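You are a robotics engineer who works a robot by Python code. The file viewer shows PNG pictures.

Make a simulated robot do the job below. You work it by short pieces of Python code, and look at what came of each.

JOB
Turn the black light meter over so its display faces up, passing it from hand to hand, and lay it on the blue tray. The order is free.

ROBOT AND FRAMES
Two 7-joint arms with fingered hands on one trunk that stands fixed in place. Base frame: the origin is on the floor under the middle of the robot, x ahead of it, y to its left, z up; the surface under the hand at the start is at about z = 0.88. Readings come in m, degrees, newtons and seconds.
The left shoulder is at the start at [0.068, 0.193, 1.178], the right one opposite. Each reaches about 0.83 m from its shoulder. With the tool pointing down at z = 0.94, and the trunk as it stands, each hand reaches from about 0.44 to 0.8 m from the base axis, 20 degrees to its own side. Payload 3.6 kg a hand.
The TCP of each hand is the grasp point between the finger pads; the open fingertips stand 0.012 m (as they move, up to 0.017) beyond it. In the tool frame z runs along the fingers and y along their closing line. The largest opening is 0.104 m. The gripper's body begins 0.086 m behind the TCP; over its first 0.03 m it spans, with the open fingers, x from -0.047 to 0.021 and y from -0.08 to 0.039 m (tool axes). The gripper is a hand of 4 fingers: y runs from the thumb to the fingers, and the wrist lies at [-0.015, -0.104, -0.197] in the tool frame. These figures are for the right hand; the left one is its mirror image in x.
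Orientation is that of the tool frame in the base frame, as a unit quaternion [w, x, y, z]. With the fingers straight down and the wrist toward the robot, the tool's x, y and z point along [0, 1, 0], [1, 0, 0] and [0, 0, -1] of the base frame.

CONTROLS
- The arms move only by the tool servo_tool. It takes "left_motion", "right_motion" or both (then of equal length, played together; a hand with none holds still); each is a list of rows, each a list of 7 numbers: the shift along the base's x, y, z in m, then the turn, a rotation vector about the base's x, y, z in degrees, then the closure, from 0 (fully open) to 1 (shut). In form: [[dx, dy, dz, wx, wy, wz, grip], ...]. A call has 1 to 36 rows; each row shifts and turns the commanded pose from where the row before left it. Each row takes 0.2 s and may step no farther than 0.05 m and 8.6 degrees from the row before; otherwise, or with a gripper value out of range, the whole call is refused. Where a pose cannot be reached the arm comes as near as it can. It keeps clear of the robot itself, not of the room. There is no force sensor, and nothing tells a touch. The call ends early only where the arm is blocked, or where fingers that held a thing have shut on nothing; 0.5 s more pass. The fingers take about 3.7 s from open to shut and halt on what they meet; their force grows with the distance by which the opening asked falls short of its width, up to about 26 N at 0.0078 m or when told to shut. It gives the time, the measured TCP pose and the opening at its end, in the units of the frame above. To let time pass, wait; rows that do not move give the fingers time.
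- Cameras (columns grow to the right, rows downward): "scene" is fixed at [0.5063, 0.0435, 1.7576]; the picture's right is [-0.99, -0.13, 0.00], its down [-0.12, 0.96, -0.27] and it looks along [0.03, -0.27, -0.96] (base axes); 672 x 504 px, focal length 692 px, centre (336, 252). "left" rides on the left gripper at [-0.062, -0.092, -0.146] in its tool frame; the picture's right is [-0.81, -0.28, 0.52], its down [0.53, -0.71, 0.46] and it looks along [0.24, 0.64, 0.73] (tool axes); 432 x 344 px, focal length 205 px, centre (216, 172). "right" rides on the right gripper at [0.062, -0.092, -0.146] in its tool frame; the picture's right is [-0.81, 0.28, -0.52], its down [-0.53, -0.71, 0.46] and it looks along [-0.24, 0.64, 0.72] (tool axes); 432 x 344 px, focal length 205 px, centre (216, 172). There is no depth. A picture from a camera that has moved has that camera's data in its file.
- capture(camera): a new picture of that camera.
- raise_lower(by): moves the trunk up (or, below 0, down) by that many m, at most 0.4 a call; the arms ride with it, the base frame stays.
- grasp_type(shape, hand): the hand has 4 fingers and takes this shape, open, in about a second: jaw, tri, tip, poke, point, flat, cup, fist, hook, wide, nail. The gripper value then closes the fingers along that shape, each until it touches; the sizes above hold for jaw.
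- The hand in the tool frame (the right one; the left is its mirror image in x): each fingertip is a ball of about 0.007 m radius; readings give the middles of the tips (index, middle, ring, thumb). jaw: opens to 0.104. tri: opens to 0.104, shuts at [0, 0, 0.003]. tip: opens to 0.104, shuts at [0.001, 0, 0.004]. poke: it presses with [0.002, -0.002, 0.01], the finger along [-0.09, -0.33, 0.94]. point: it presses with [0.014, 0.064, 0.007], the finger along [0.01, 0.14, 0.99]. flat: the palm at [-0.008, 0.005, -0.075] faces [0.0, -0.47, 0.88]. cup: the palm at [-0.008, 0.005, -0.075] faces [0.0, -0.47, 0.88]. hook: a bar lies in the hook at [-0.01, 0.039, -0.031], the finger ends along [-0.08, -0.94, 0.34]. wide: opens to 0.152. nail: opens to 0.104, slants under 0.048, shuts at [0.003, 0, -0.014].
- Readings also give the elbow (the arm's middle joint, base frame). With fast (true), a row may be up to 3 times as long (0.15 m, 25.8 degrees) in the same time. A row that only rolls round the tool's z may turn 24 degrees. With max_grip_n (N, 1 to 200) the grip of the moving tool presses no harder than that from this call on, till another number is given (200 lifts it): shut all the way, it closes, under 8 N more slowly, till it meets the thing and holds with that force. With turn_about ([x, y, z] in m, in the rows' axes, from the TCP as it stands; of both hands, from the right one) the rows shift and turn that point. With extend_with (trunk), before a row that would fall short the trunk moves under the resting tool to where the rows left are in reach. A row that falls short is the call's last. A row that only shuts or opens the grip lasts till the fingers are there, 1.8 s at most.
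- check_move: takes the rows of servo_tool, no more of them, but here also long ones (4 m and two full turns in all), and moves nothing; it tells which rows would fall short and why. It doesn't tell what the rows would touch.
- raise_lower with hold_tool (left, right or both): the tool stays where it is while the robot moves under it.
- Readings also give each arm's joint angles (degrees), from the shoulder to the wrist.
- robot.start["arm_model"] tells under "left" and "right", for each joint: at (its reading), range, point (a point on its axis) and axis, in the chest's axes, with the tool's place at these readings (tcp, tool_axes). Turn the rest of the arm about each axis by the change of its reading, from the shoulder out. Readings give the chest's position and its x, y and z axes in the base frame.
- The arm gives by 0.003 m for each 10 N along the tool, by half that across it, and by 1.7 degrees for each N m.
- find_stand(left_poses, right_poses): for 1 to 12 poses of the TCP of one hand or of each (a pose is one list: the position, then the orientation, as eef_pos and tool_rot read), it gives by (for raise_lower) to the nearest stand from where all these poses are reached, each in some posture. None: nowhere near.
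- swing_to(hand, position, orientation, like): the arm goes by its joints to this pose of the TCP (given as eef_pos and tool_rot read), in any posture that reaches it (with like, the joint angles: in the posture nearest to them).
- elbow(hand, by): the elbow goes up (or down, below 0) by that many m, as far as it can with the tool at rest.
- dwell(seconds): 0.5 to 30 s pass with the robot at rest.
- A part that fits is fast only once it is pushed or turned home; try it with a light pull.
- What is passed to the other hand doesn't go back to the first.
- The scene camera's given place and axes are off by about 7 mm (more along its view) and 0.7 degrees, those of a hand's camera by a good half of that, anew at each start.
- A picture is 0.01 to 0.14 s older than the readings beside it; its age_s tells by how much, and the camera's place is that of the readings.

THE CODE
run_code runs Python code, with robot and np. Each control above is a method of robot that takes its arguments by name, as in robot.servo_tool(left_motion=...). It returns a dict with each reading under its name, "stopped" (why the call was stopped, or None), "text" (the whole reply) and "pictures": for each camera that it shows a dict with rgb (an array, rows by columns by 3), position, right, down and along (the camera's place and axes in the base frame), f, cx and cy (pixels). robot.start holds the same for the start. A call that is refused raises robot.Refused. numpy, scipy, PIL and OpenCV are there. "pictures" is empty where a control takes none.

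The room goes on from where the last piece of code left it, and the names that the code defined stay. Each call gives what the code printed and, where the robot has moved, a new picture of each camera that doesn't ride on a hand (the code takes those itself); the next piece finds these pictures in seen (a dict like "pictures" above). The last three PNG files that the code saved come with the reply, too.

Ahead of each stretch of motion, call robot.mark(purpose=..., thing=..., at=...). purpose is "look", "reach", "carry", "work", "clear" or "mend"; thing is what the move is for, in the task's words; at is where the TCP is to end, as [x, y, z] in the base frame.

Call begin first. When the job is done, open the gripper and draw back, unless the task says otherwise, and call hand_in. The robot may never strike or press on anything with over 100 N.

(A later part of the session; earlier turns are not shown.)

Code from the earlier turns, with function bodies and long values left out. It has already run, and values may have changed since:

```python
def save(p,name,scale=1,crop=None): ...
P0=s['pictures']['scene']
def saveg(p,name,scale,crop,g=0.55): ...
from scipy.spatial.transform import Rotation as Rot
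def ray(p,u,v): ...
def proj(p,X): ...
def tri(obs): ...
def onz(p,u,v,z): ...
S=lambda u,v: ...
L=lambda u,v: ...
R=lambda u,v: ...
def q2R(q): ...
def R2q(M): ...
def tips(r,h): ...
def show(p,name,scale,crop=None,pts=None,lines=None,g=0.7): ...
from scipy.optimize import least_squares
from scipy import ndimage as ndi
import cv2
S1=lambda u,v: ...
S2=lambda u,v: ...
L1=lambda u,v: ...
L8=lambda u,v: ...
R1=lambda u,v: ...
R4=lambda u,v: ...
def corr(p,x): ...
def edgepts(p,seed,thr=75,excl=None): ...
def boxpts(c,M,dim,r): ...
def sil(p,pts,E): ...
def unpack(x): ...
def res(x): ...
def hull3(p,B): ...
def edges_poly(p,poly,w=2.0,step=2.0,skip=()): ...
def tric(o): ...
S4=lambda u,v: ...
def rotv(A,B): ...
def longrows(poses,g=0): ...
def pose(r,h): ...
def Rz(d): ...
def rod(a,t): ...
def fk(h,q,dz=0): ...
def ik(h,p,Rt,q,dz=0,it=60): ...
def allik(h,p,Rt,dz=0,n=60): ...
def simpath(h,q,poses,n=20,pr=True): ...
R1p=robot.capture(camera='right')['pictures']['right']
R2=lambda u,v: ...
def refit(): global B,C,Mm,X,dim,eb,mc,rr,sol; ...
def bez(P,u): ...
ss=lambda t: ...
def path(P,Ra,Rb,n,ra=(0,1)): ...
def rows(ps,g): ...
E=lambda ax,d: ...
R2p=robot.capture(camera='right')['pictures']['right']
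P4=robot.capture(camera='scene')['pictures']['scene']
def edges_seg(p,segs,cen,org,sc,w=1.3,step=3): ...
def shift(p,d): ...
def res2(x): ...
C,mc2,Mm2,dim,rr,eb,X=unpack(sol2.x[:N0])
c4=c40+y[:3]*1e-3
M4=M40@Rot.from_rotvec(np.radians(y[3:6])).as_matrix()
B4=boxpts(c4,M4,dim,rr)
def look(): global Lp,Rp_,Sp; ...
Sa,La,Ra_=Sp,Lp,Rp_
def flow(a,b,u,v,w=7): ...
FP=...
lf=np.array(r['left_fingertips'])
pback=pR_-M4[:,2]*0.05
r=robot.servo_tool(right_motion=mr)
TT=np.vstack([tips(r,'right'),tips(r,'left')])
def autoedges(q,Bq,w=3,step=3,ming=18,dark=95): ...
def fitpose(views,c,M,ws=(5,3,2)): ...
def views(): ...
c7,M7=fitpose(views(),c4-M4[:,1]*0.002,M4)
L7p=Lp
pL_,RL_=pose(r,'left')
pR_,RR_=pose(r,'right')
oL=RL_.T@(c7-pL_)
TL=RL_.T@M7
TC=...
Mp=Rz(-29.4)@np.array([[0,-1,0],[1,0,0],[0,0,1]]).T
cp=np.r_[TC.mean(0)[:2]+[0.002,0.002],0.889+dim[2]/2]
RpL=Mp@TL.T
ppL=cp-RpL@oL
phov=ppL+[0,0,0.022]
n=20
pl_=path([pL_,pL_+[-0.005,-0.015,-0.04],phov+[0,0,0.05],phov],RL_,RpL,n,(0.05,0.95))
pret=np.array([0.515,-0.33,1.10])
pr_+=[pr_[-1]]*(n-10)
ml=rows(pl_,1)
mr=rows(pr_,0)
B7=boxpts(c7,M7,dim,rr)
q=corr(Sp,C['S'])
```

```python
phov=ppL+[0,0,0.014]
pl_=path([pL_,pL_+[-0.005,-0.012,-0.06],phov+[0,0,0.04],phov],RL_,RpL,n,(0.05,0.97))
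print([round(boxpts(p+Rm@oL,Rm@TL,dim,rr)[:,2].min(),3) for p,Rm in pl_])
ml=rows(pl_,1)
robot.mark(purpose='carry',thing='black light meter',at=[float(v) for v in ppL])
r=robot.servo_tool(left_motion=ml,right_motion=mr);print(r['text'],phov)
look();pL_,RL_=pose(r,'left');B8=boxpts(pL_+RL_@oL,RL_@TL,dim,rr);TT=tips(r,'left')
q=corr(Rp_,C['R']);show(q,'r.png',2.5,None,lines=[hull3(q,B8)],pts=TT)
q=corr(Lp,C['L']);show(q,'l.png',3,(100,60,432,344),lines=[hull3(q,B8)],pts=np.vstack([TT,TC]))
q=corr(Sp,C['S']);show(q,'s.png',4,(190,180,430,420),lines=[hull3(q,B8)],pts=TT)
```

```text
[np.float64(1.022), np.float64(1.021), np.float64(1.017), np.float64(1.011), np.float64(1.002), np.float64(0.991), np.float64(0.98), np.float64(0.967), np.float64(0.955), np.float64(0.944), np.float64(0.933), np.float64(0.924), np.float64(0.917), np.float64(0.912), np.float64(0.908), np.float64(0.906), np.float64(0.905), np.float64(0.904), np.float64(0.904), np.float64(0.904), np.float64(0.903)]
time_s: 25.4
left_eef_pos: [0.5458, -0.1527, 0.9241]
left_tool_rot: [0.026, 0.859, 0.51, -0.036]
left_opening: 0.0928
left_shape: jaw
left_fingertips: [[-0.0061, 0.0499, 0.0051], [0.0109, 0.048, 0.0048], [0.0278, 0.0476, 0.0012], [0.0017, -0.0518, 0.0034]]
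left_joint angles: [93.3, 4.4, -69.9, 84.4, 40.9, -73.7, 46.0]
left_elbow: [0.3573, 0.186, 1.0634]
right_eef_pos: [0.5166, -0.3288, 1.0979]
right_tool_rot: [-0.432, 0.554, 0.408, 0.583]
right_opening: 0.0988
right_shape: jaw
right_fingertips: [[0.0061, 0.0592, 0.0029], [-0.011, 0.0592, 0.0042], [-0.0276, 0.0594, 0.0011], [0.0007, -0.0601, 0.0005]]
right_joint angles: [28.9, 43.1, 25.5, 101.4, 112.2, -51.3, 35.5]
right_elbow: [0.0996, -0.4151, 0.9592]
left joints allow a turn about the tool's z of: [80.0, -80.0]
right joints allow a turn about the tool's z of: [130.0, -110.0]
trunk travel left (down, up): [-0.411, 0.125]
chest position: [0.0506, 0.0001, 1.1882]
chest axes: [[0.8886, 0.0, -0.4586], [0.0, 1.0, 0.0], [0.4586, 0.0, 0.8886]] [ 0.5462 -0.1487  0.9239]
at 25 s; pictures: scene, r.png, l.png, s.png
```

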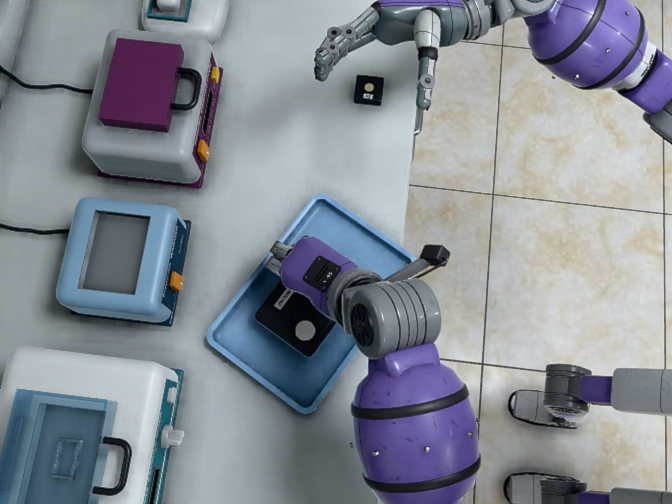

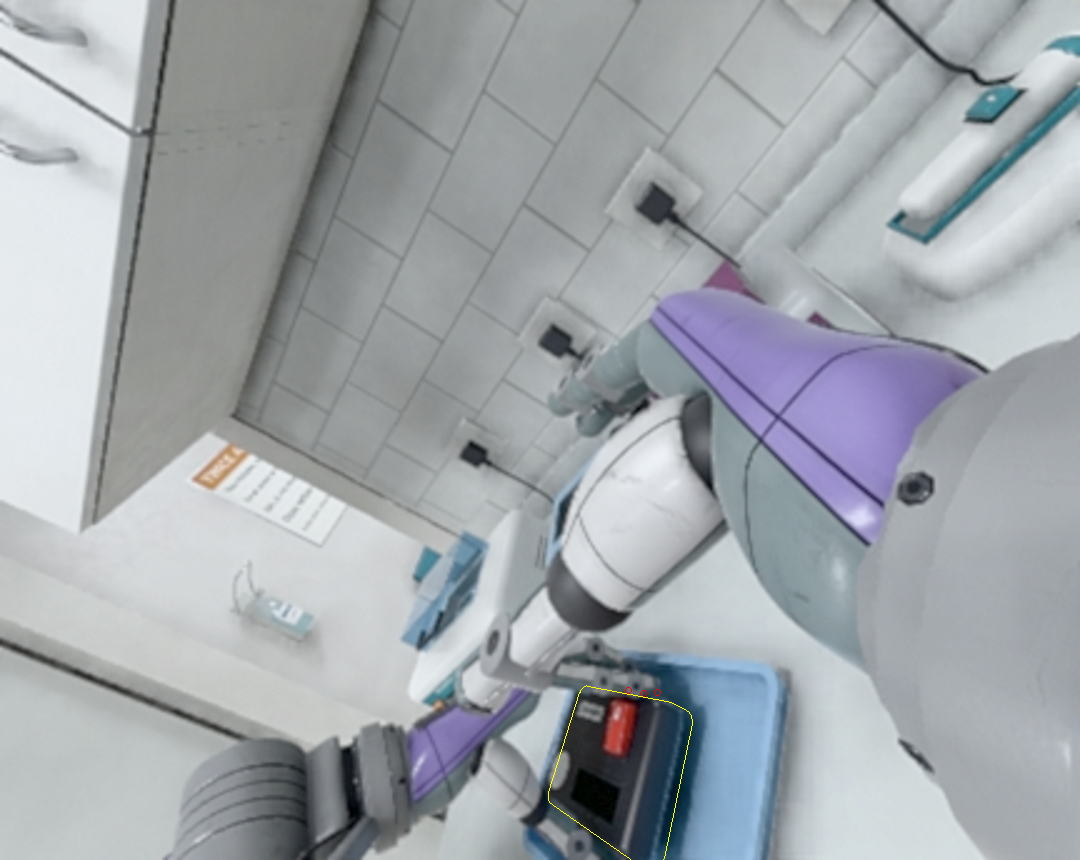

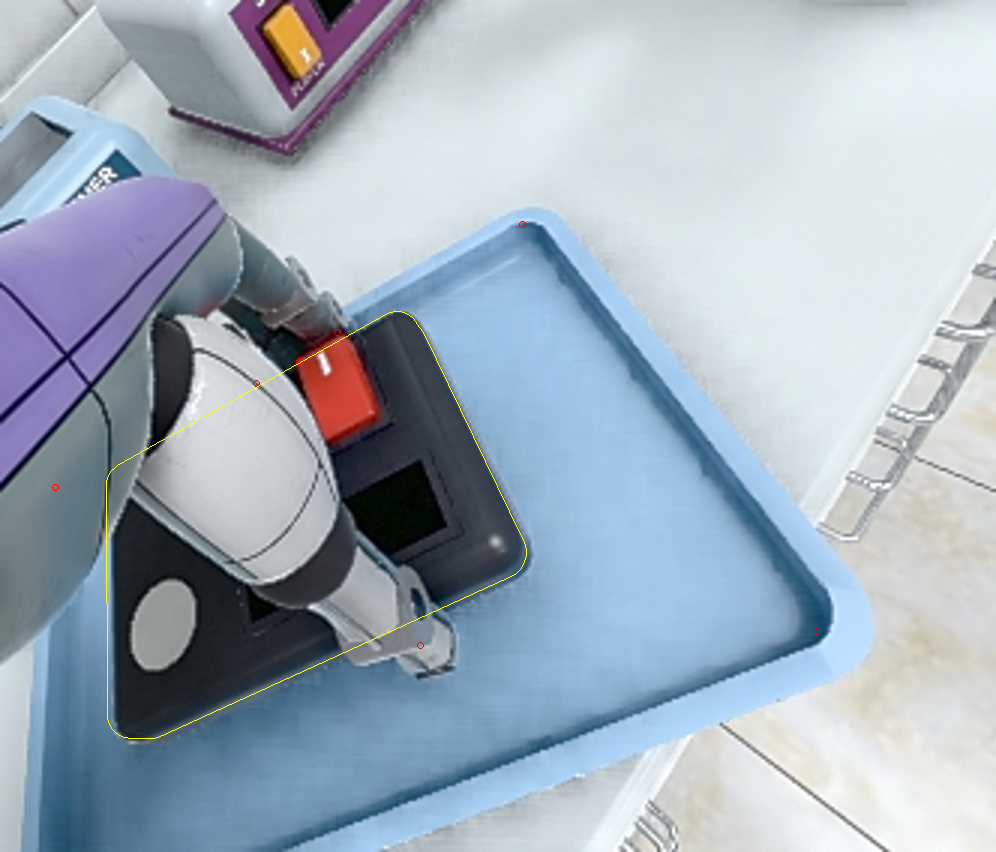

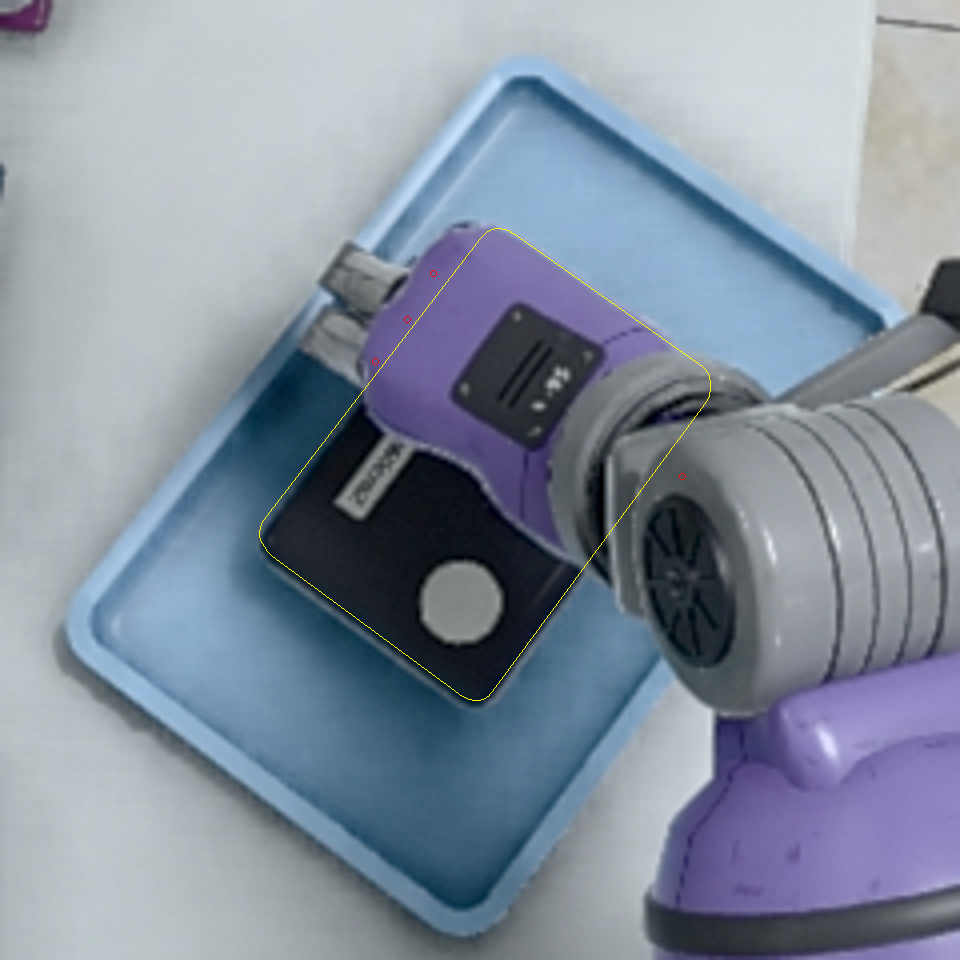

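```python
c8,M8=fitpose(views(),pL_+RL_@oL,RL_@TL,ws=(3,2))
print(c8,M8.T,'pred',pL_+RL_@oL,(RL_@TL).T,'low',boxpts(c8,M8,dim,rr)[:,2].min(),sep='\n')
for nm,(u,v) in dict(disc=(154,268),sw=(208,181),disp=(239,214),disp2=(248,234)).items():print(nm,flow(L7p,Lp,u,v,10))
q=corr(Lp,C['L'])
show(q,'l.png',8,(205,120,330,215),g=1.3)
a=onz(q,100+440/3,60+273/3,0.897);print(a)
show(corr(Rp_,C['R']),'r.png',8,(205,245,330,344),g=0.8,lines=[hull3(corr(Rp_,C['R']),boxpts(c8,M8,dim,rr))])
show(corr(R2p,C['R']),'r2.png',7,(0,130,135,250),g=1.3)
```

```text
n [57, 88, 13] med res 0.3288458128051743
[ 0.5613 -0.125   0.9132]
[[-0.4874 -0.8731  0.0111]
 [ 0.873  -0.4871  0.0241]
 [-0.0156  0.0214  0.9996]]
pred
[ 0.5622 -0.1254  0.9145]
[[-0.4879 -0.8729  0.0016]
 [ 0.8729 -0.4879 -0.0024]
 [ 0.0028  0.0002  1.    ]]
low
0.9003865405117912
disc [1.5487 0.9218]
sw [-0.2757  0.6242]
disp [0.1024 0.7564]
disp2 [-0.0345  0.7411]
[ 0.5856 -0.2278  0.897 ]
at 25 s; pictures: l.png, r.png, r2.png
```

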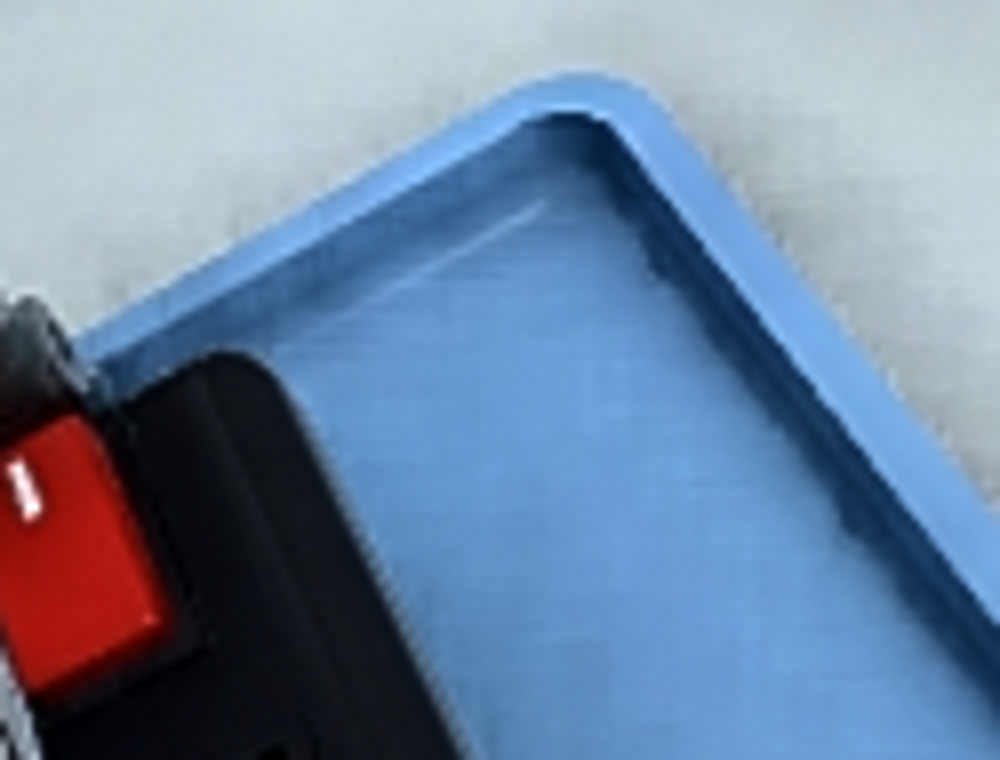

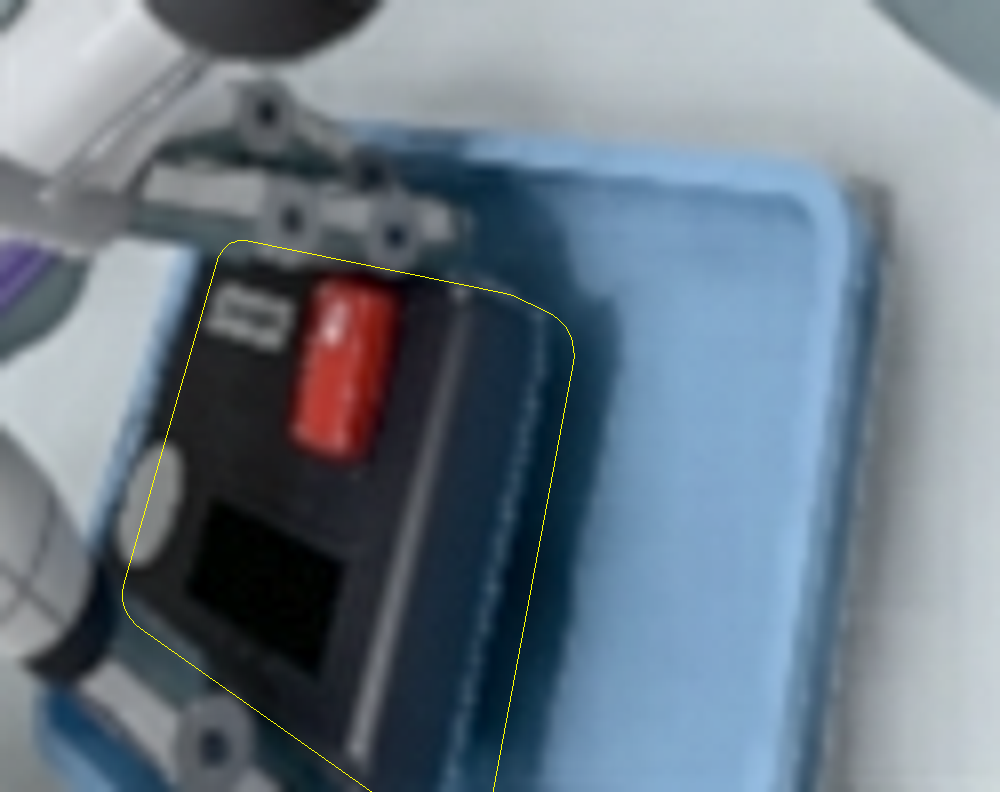

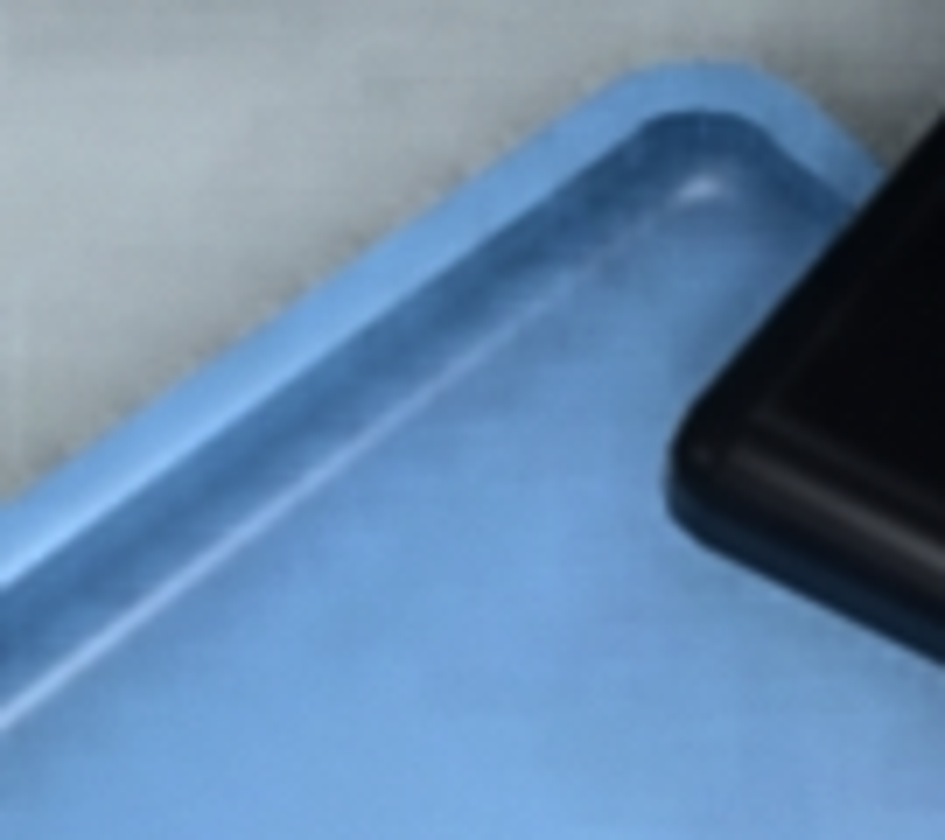

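```python
L8p=Lp
ptgt=pL_+[0,0,-0.0165]
w=np.cross(M8[:,2],[0,0,1])*0.7
Rt=Rot.from_rotvec(w).as_matrix()@RL_
robot.mark(purpose='carry',thing='black light meter',at=[float(v) for v in ptgt])
r=robot.servo_tool(left_motion=rows(path([pL_,ptgt],RL_,Rt,5),1))
for k in('time_s','stopped','left_eef_pos','left_tool_rot','left_opening','left_fingertips'):print(k,r[k])
print(ptgt);look()
for nm,(u,v) in dict(disc=(155,269),sw=(208,181),disp=(239,214),disp2=(248,234)).items():print(nm,flow(L8p,Lp,u,v,10))
pL_,RL_=pose(r,'left');c9,M9=fitpose(views()[:2],pL_+RL_@oL,RL_@TL,ws=(3,2));print(c9,M9.T)
show(Lp,'l.png',3,(100,60,432,344));show(Rp_,'r.png',8,(205,245,330,344),g=0.7)
```

```text
time_s 26.6
stopped None
left_eef_pos [0.5472, -0.152, 0.9074]
left_tool_rot [0.017, 0.859, 0.511, -0.039]
left_opening 0.0928
left_fingertips [[-0.0061, 0.0499, 0.0051], [0.0109, 0.048, 0.0048], [0.0278, 0.0476, 0.0012], [0.0017, -0.0518, 0.0034]]
[ 0.5458 -0.1527  0.9076]
disc [-0.014   0.0766]
sw [0.013  0.0252]
disp [-0.0363 -0.0566]
disp2 [0.0408 0.023 ]
n [47, 97] med res 0.21887483818669295
[ 0.562  -0.125   0.8949] [[-0.4764 -0.8791 -0.0174]
 [ 0.8792 -0.4761 -0.0166]
 [ 0.0063 -0.0232  0.9997]]
at 27 s; pictures: scene, l.png, r.png
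```

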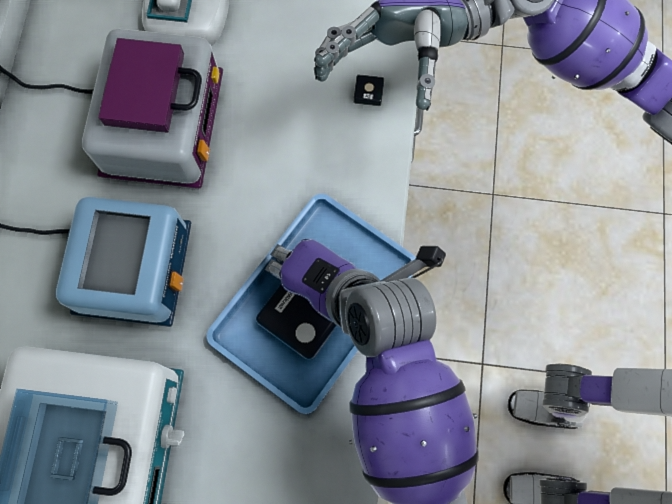

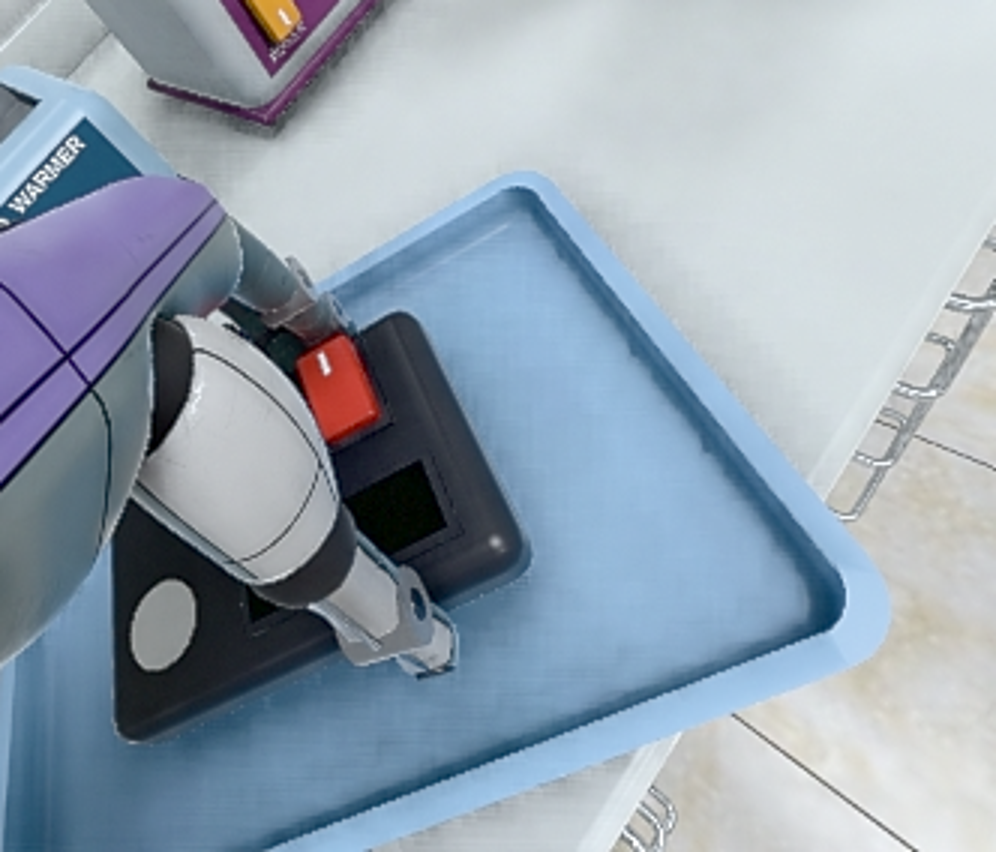

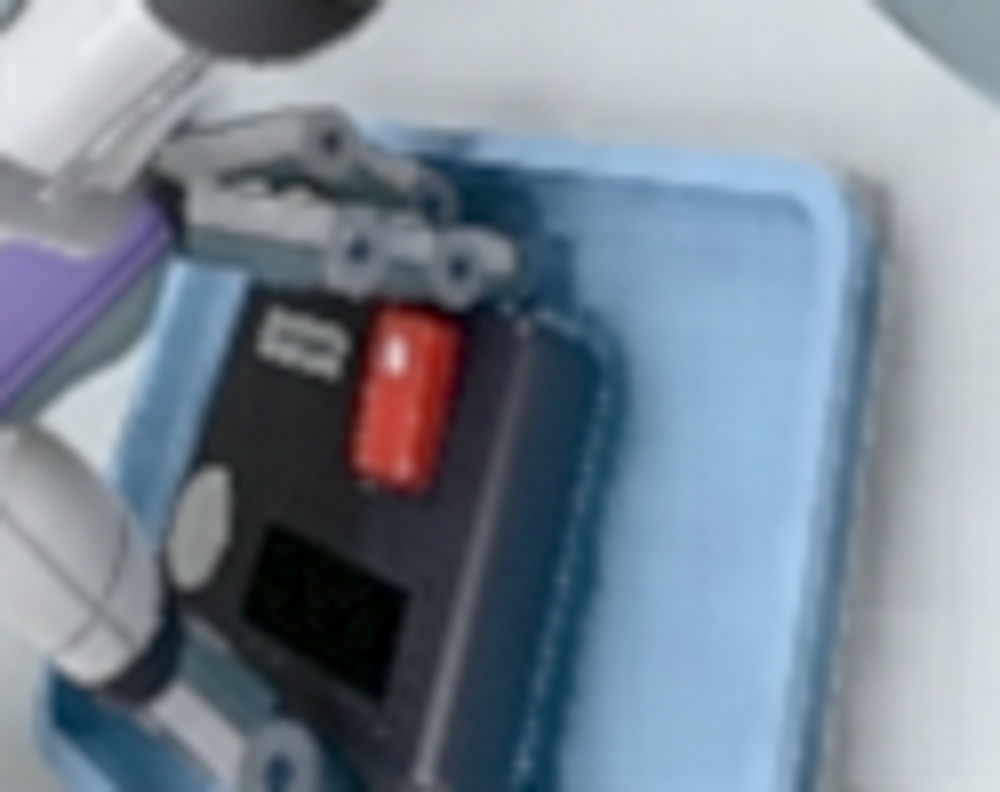

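```python
ptgt=pL_+[0,0,-0.0045]
robot.mark(purpose='carry',thing='black light meter',at=[float(v) for v in ptgt])
r=robot.servo_tool(left_motion=rows(path([pL_,ptgt],RL_,RL_,2),1))
for k in('time_s','stopped','left_eef_pos','left_tool_rot','left_opening','left_fingertips'):print(k,r[k])
print(ptgt);look()
for nm,(u,v) in dict(disc=(155,269),sw=(208,181),disp=(239,214),disp2=(248,234)).items():print(nm,flow(L8p,Lp,u,v,10))
pL_,RL_=pose(r,'left')
show(Lp,'l.png',3,(100,60,432,344));show(Rp_,'r.png',8,(205,245,330,344),g=0.7)
```

```text
time_s 27.3
stopped None
left_eef_pos [0.5469, -0.1511, 0.905]
left_tool_rot [0.019, 0.859, 0.51, -0.036]
left_opening 0.0928
left_fingertips [[-0.0061, 0.0499, 0.0051], [0.0109, 0.048, 0.0048], [0.0278, 0.0476, 0.0012], [0.0017, -0.0518, 0.0034]]
[ 0.5472 -0.152   0.9029]
disc [-1.1382 -0.3356]
sw [ 0.2259 -0.0046]
disp [0.2583 0.0826]
disp2 [0.2993 0.2315]
at 27 s; pictures: scene, l.png, r.png
```

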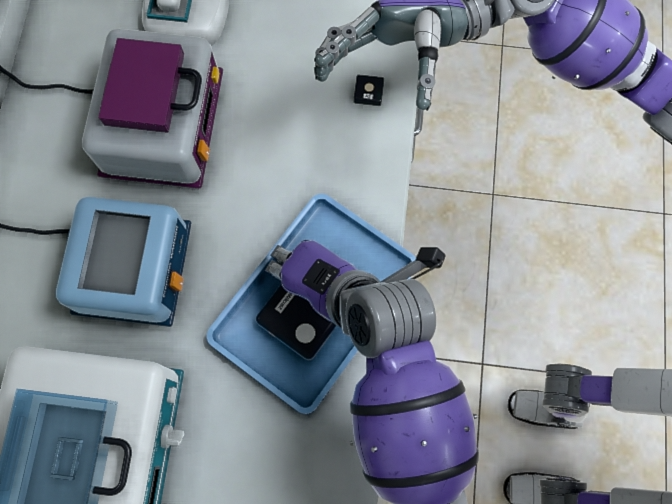

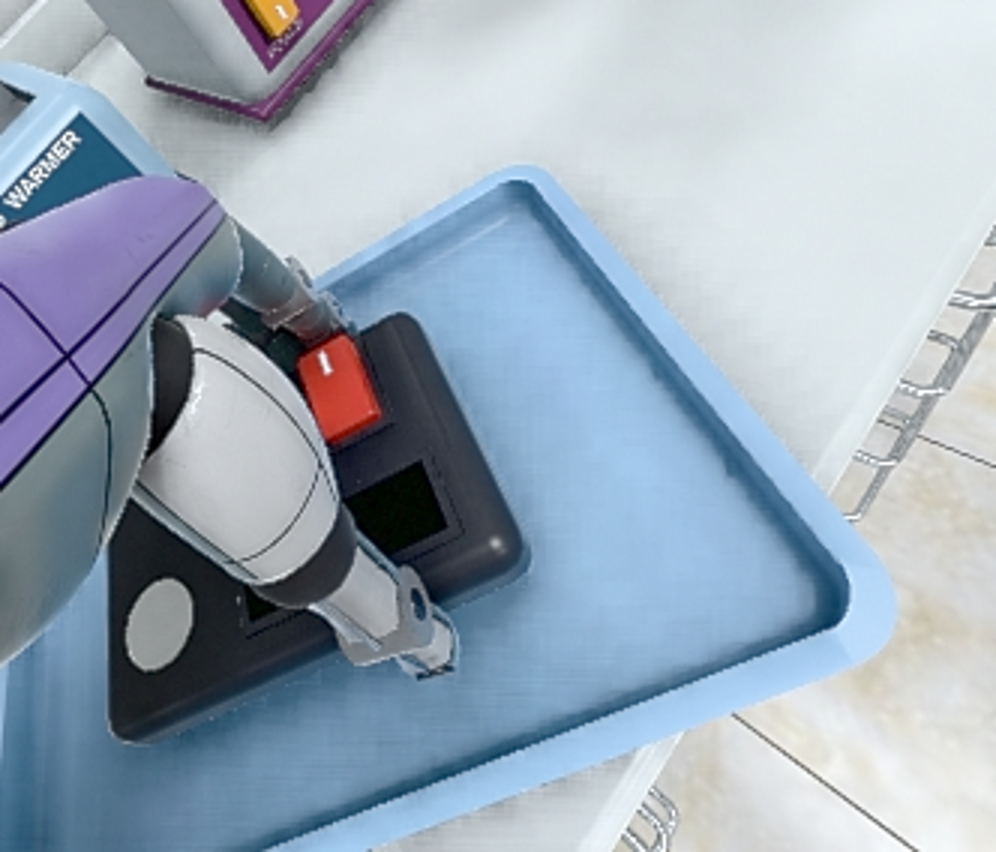

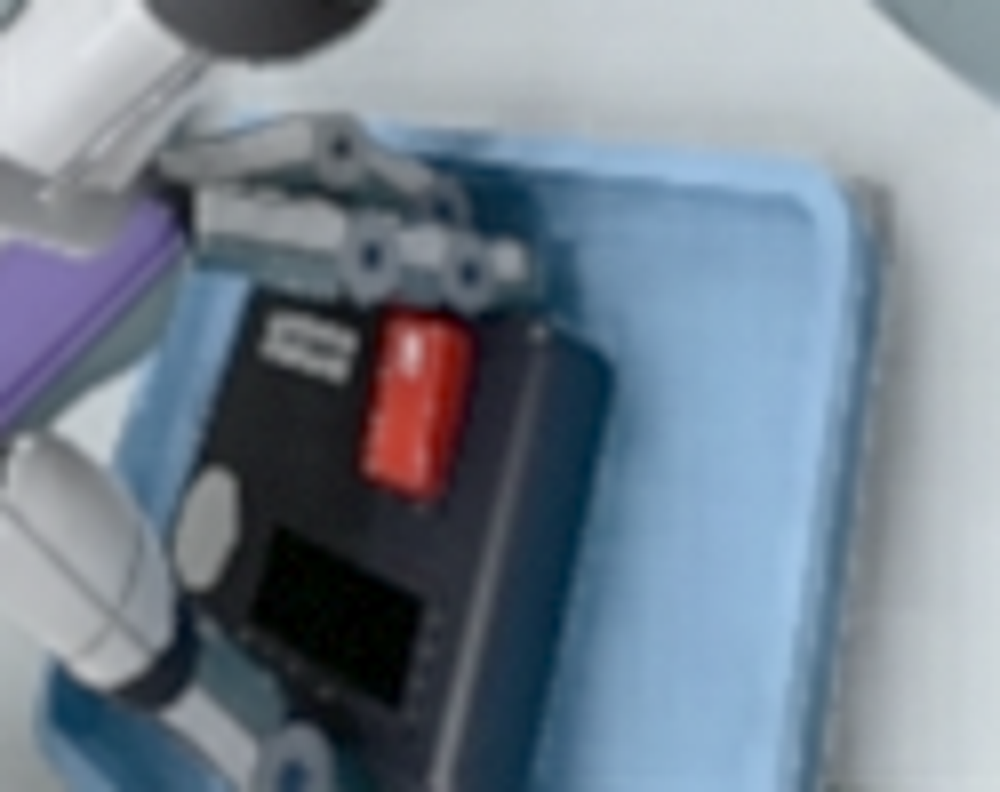

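```python
pend=np.array([0.55,0.03,1.09])
robot.mark(purpose='clear',thing='black light meter',at=[float(v) for v in pend])
ml=[[0,0,0,0,0,0,0]]+rows(path([pL_,pL_+[0,0,0.07],pL_+[0,0,0.15],pend],RL_,RL_,13),0)
ck=robot.check_move(left_motion=ml)['text'];print(ck);assert 'every row' in ck
r=robot.servo_tool(left_motion=ml);print(r['text'])
look();cf,Mf=fitpose(views(),np.r_[c9[:2],0.894],Mp,ws=(4,3,2));print(cf,Mf.T)
q=corr(Sp,C['S']);show(q,'s.png',4,(190,180,430,420),pts=TC)
show(Lp,'l.png',2.5);show(Rp_,'r.png',8,(205,245,330,344),g=0.7)
for nm,(u,v) in dict(tray1=(320,200),tray2=(412,262),tray3=(212,338),box=(368,90),warmer=(176,282),purple=(203,150)).items():print(nm,flow(P0 if nm!='box' else P4,Sp,u,v,7))
```

```text
every row is in reach
left fingertips at the last pose, as now bent (base frame): [[0.59, 0.0, 1.083], [0.596, 0.016, 1.082], [0.605, 0.031, 1.085], [0.504, 0.055, 1.086]]
time_s: 33.2
left_eef_pos: [0.5493, 0.0309, 1.0891]
left_tool_rot: [0.017, 0.859, 0.51, -0.038]
left_opening: 0.0988
left_shape: jaw
left_fingertips: [[-0.0059, 0.0594, 0.0032], [0.0112, 0.0594, 0.0038], [0.0276, 0.0588, 0.0003], [-0.0002, -0.0584, 0.0024]]
left_joint angles: [103.9, 27.7, -51.2, 100.6, 64.4, -91.1, 33.8]
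left_elbow: [0.3487, 0.3166, 1.1291]
right_eef_pos: [0.5165, -0.3288, 1.0979]
right_tool_rot: [-0.432, 0.554, 0.408, 0.583]
right_opening: 0.0988
right_shape: jaw
right_fingertips: [[0.0061, 0.0592, 0.0029], [-0.011, 0.0592, 0.0042], [-0.0276, 0.0594, 0.0011], [0.0007, -0.0601, 0.0005]]
right_joint angles: [28.9, 43.1, 25.5, 101.4, 112.2, -51.3, 35.5]
right_elbow: [0.0996, -0.4151, 0.9592]
left joints allow a turn about the tool's z of: [110.0, -140.0]
trunk travel left (down, up): [-0.411, 0.125]
chest position: [0.0504, -0.0, 1.1881]
chest axes: [[0.8886, 0.0001, -0.4587], [-0.0001, 1.0, 0.0001], [0.4587, -0.0001, 0.8886]]
n [90, 69, 30] med res 0.26530637270754615
[ 0.5615 -0.1216  0.8954] [[-0.496  -0.8666  0.0546]
 [ 0.8681 -0.4933  0.0556]
 [-0.0213  0.075   0.997 ]]
tray1 [ 0.1744 -0.1855]
tray2 [-0.0286  0.0317]
tray3 [-0.0364 -0.2104]
box [-0.034 -0.046]
warmer [0.3224 0.0393]
purple [ 0.0544 -0.044 ]
at 33 s; pictures: scene, s.png, l.png, r.png
```

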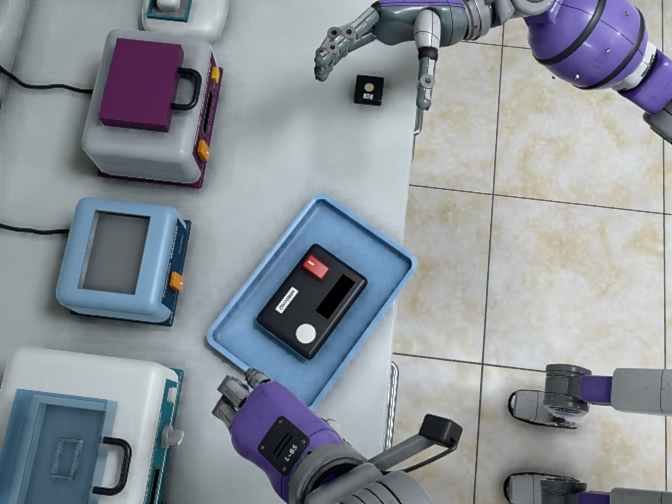

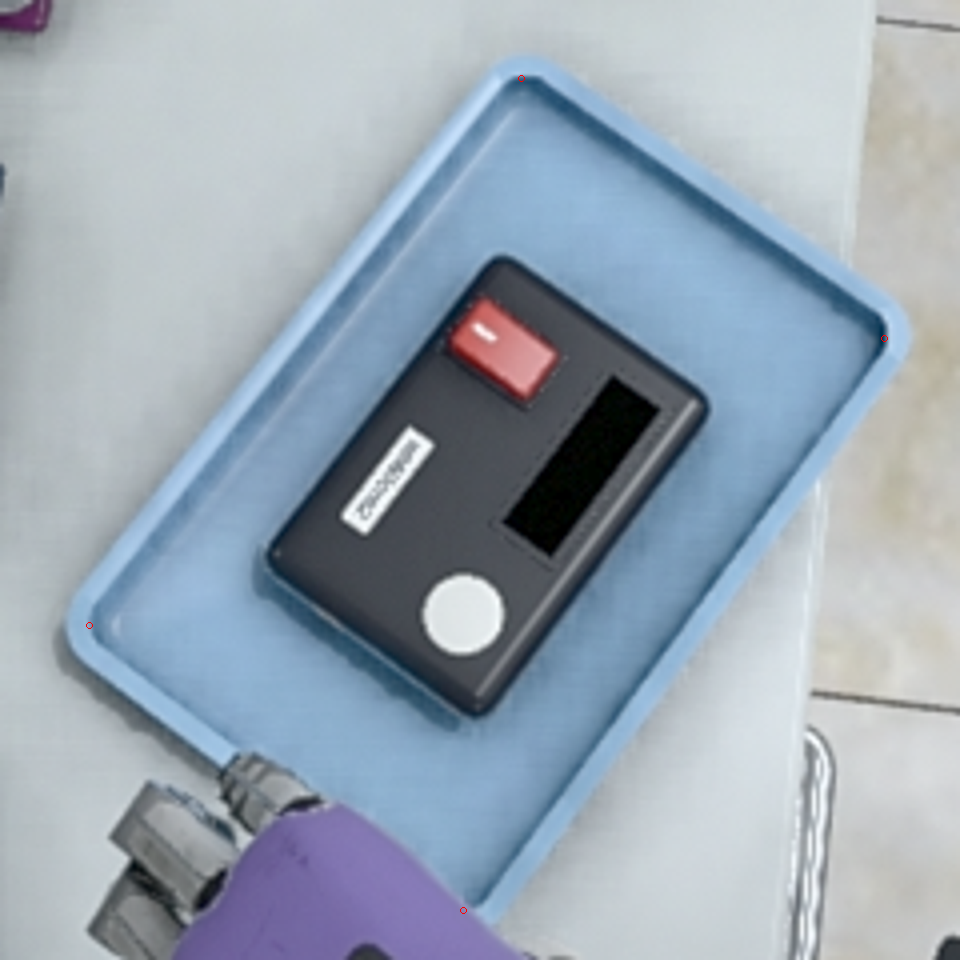

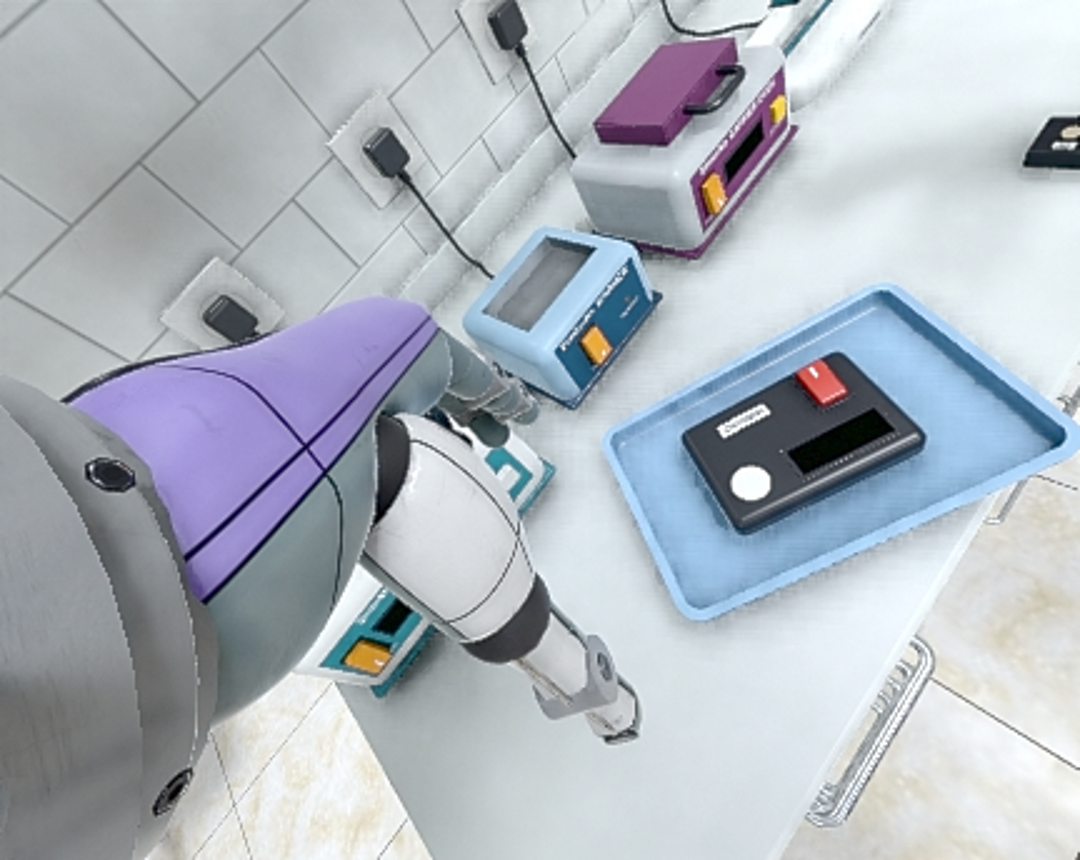

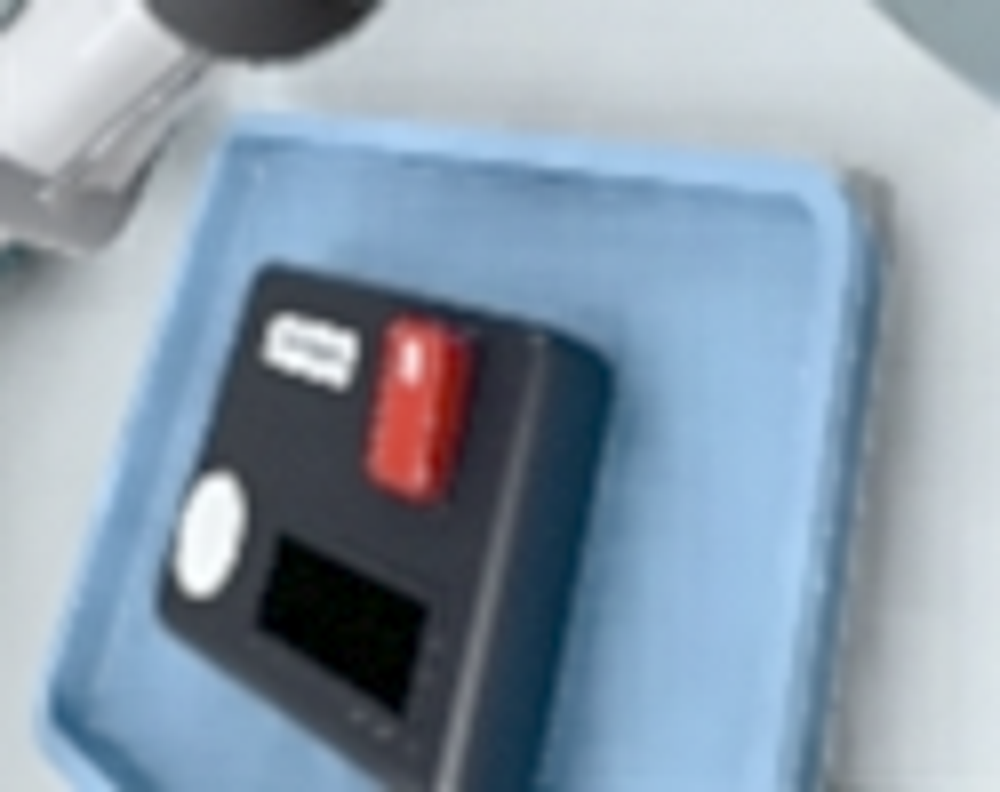

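Request:
hand_in()

```text
Handed in.
```

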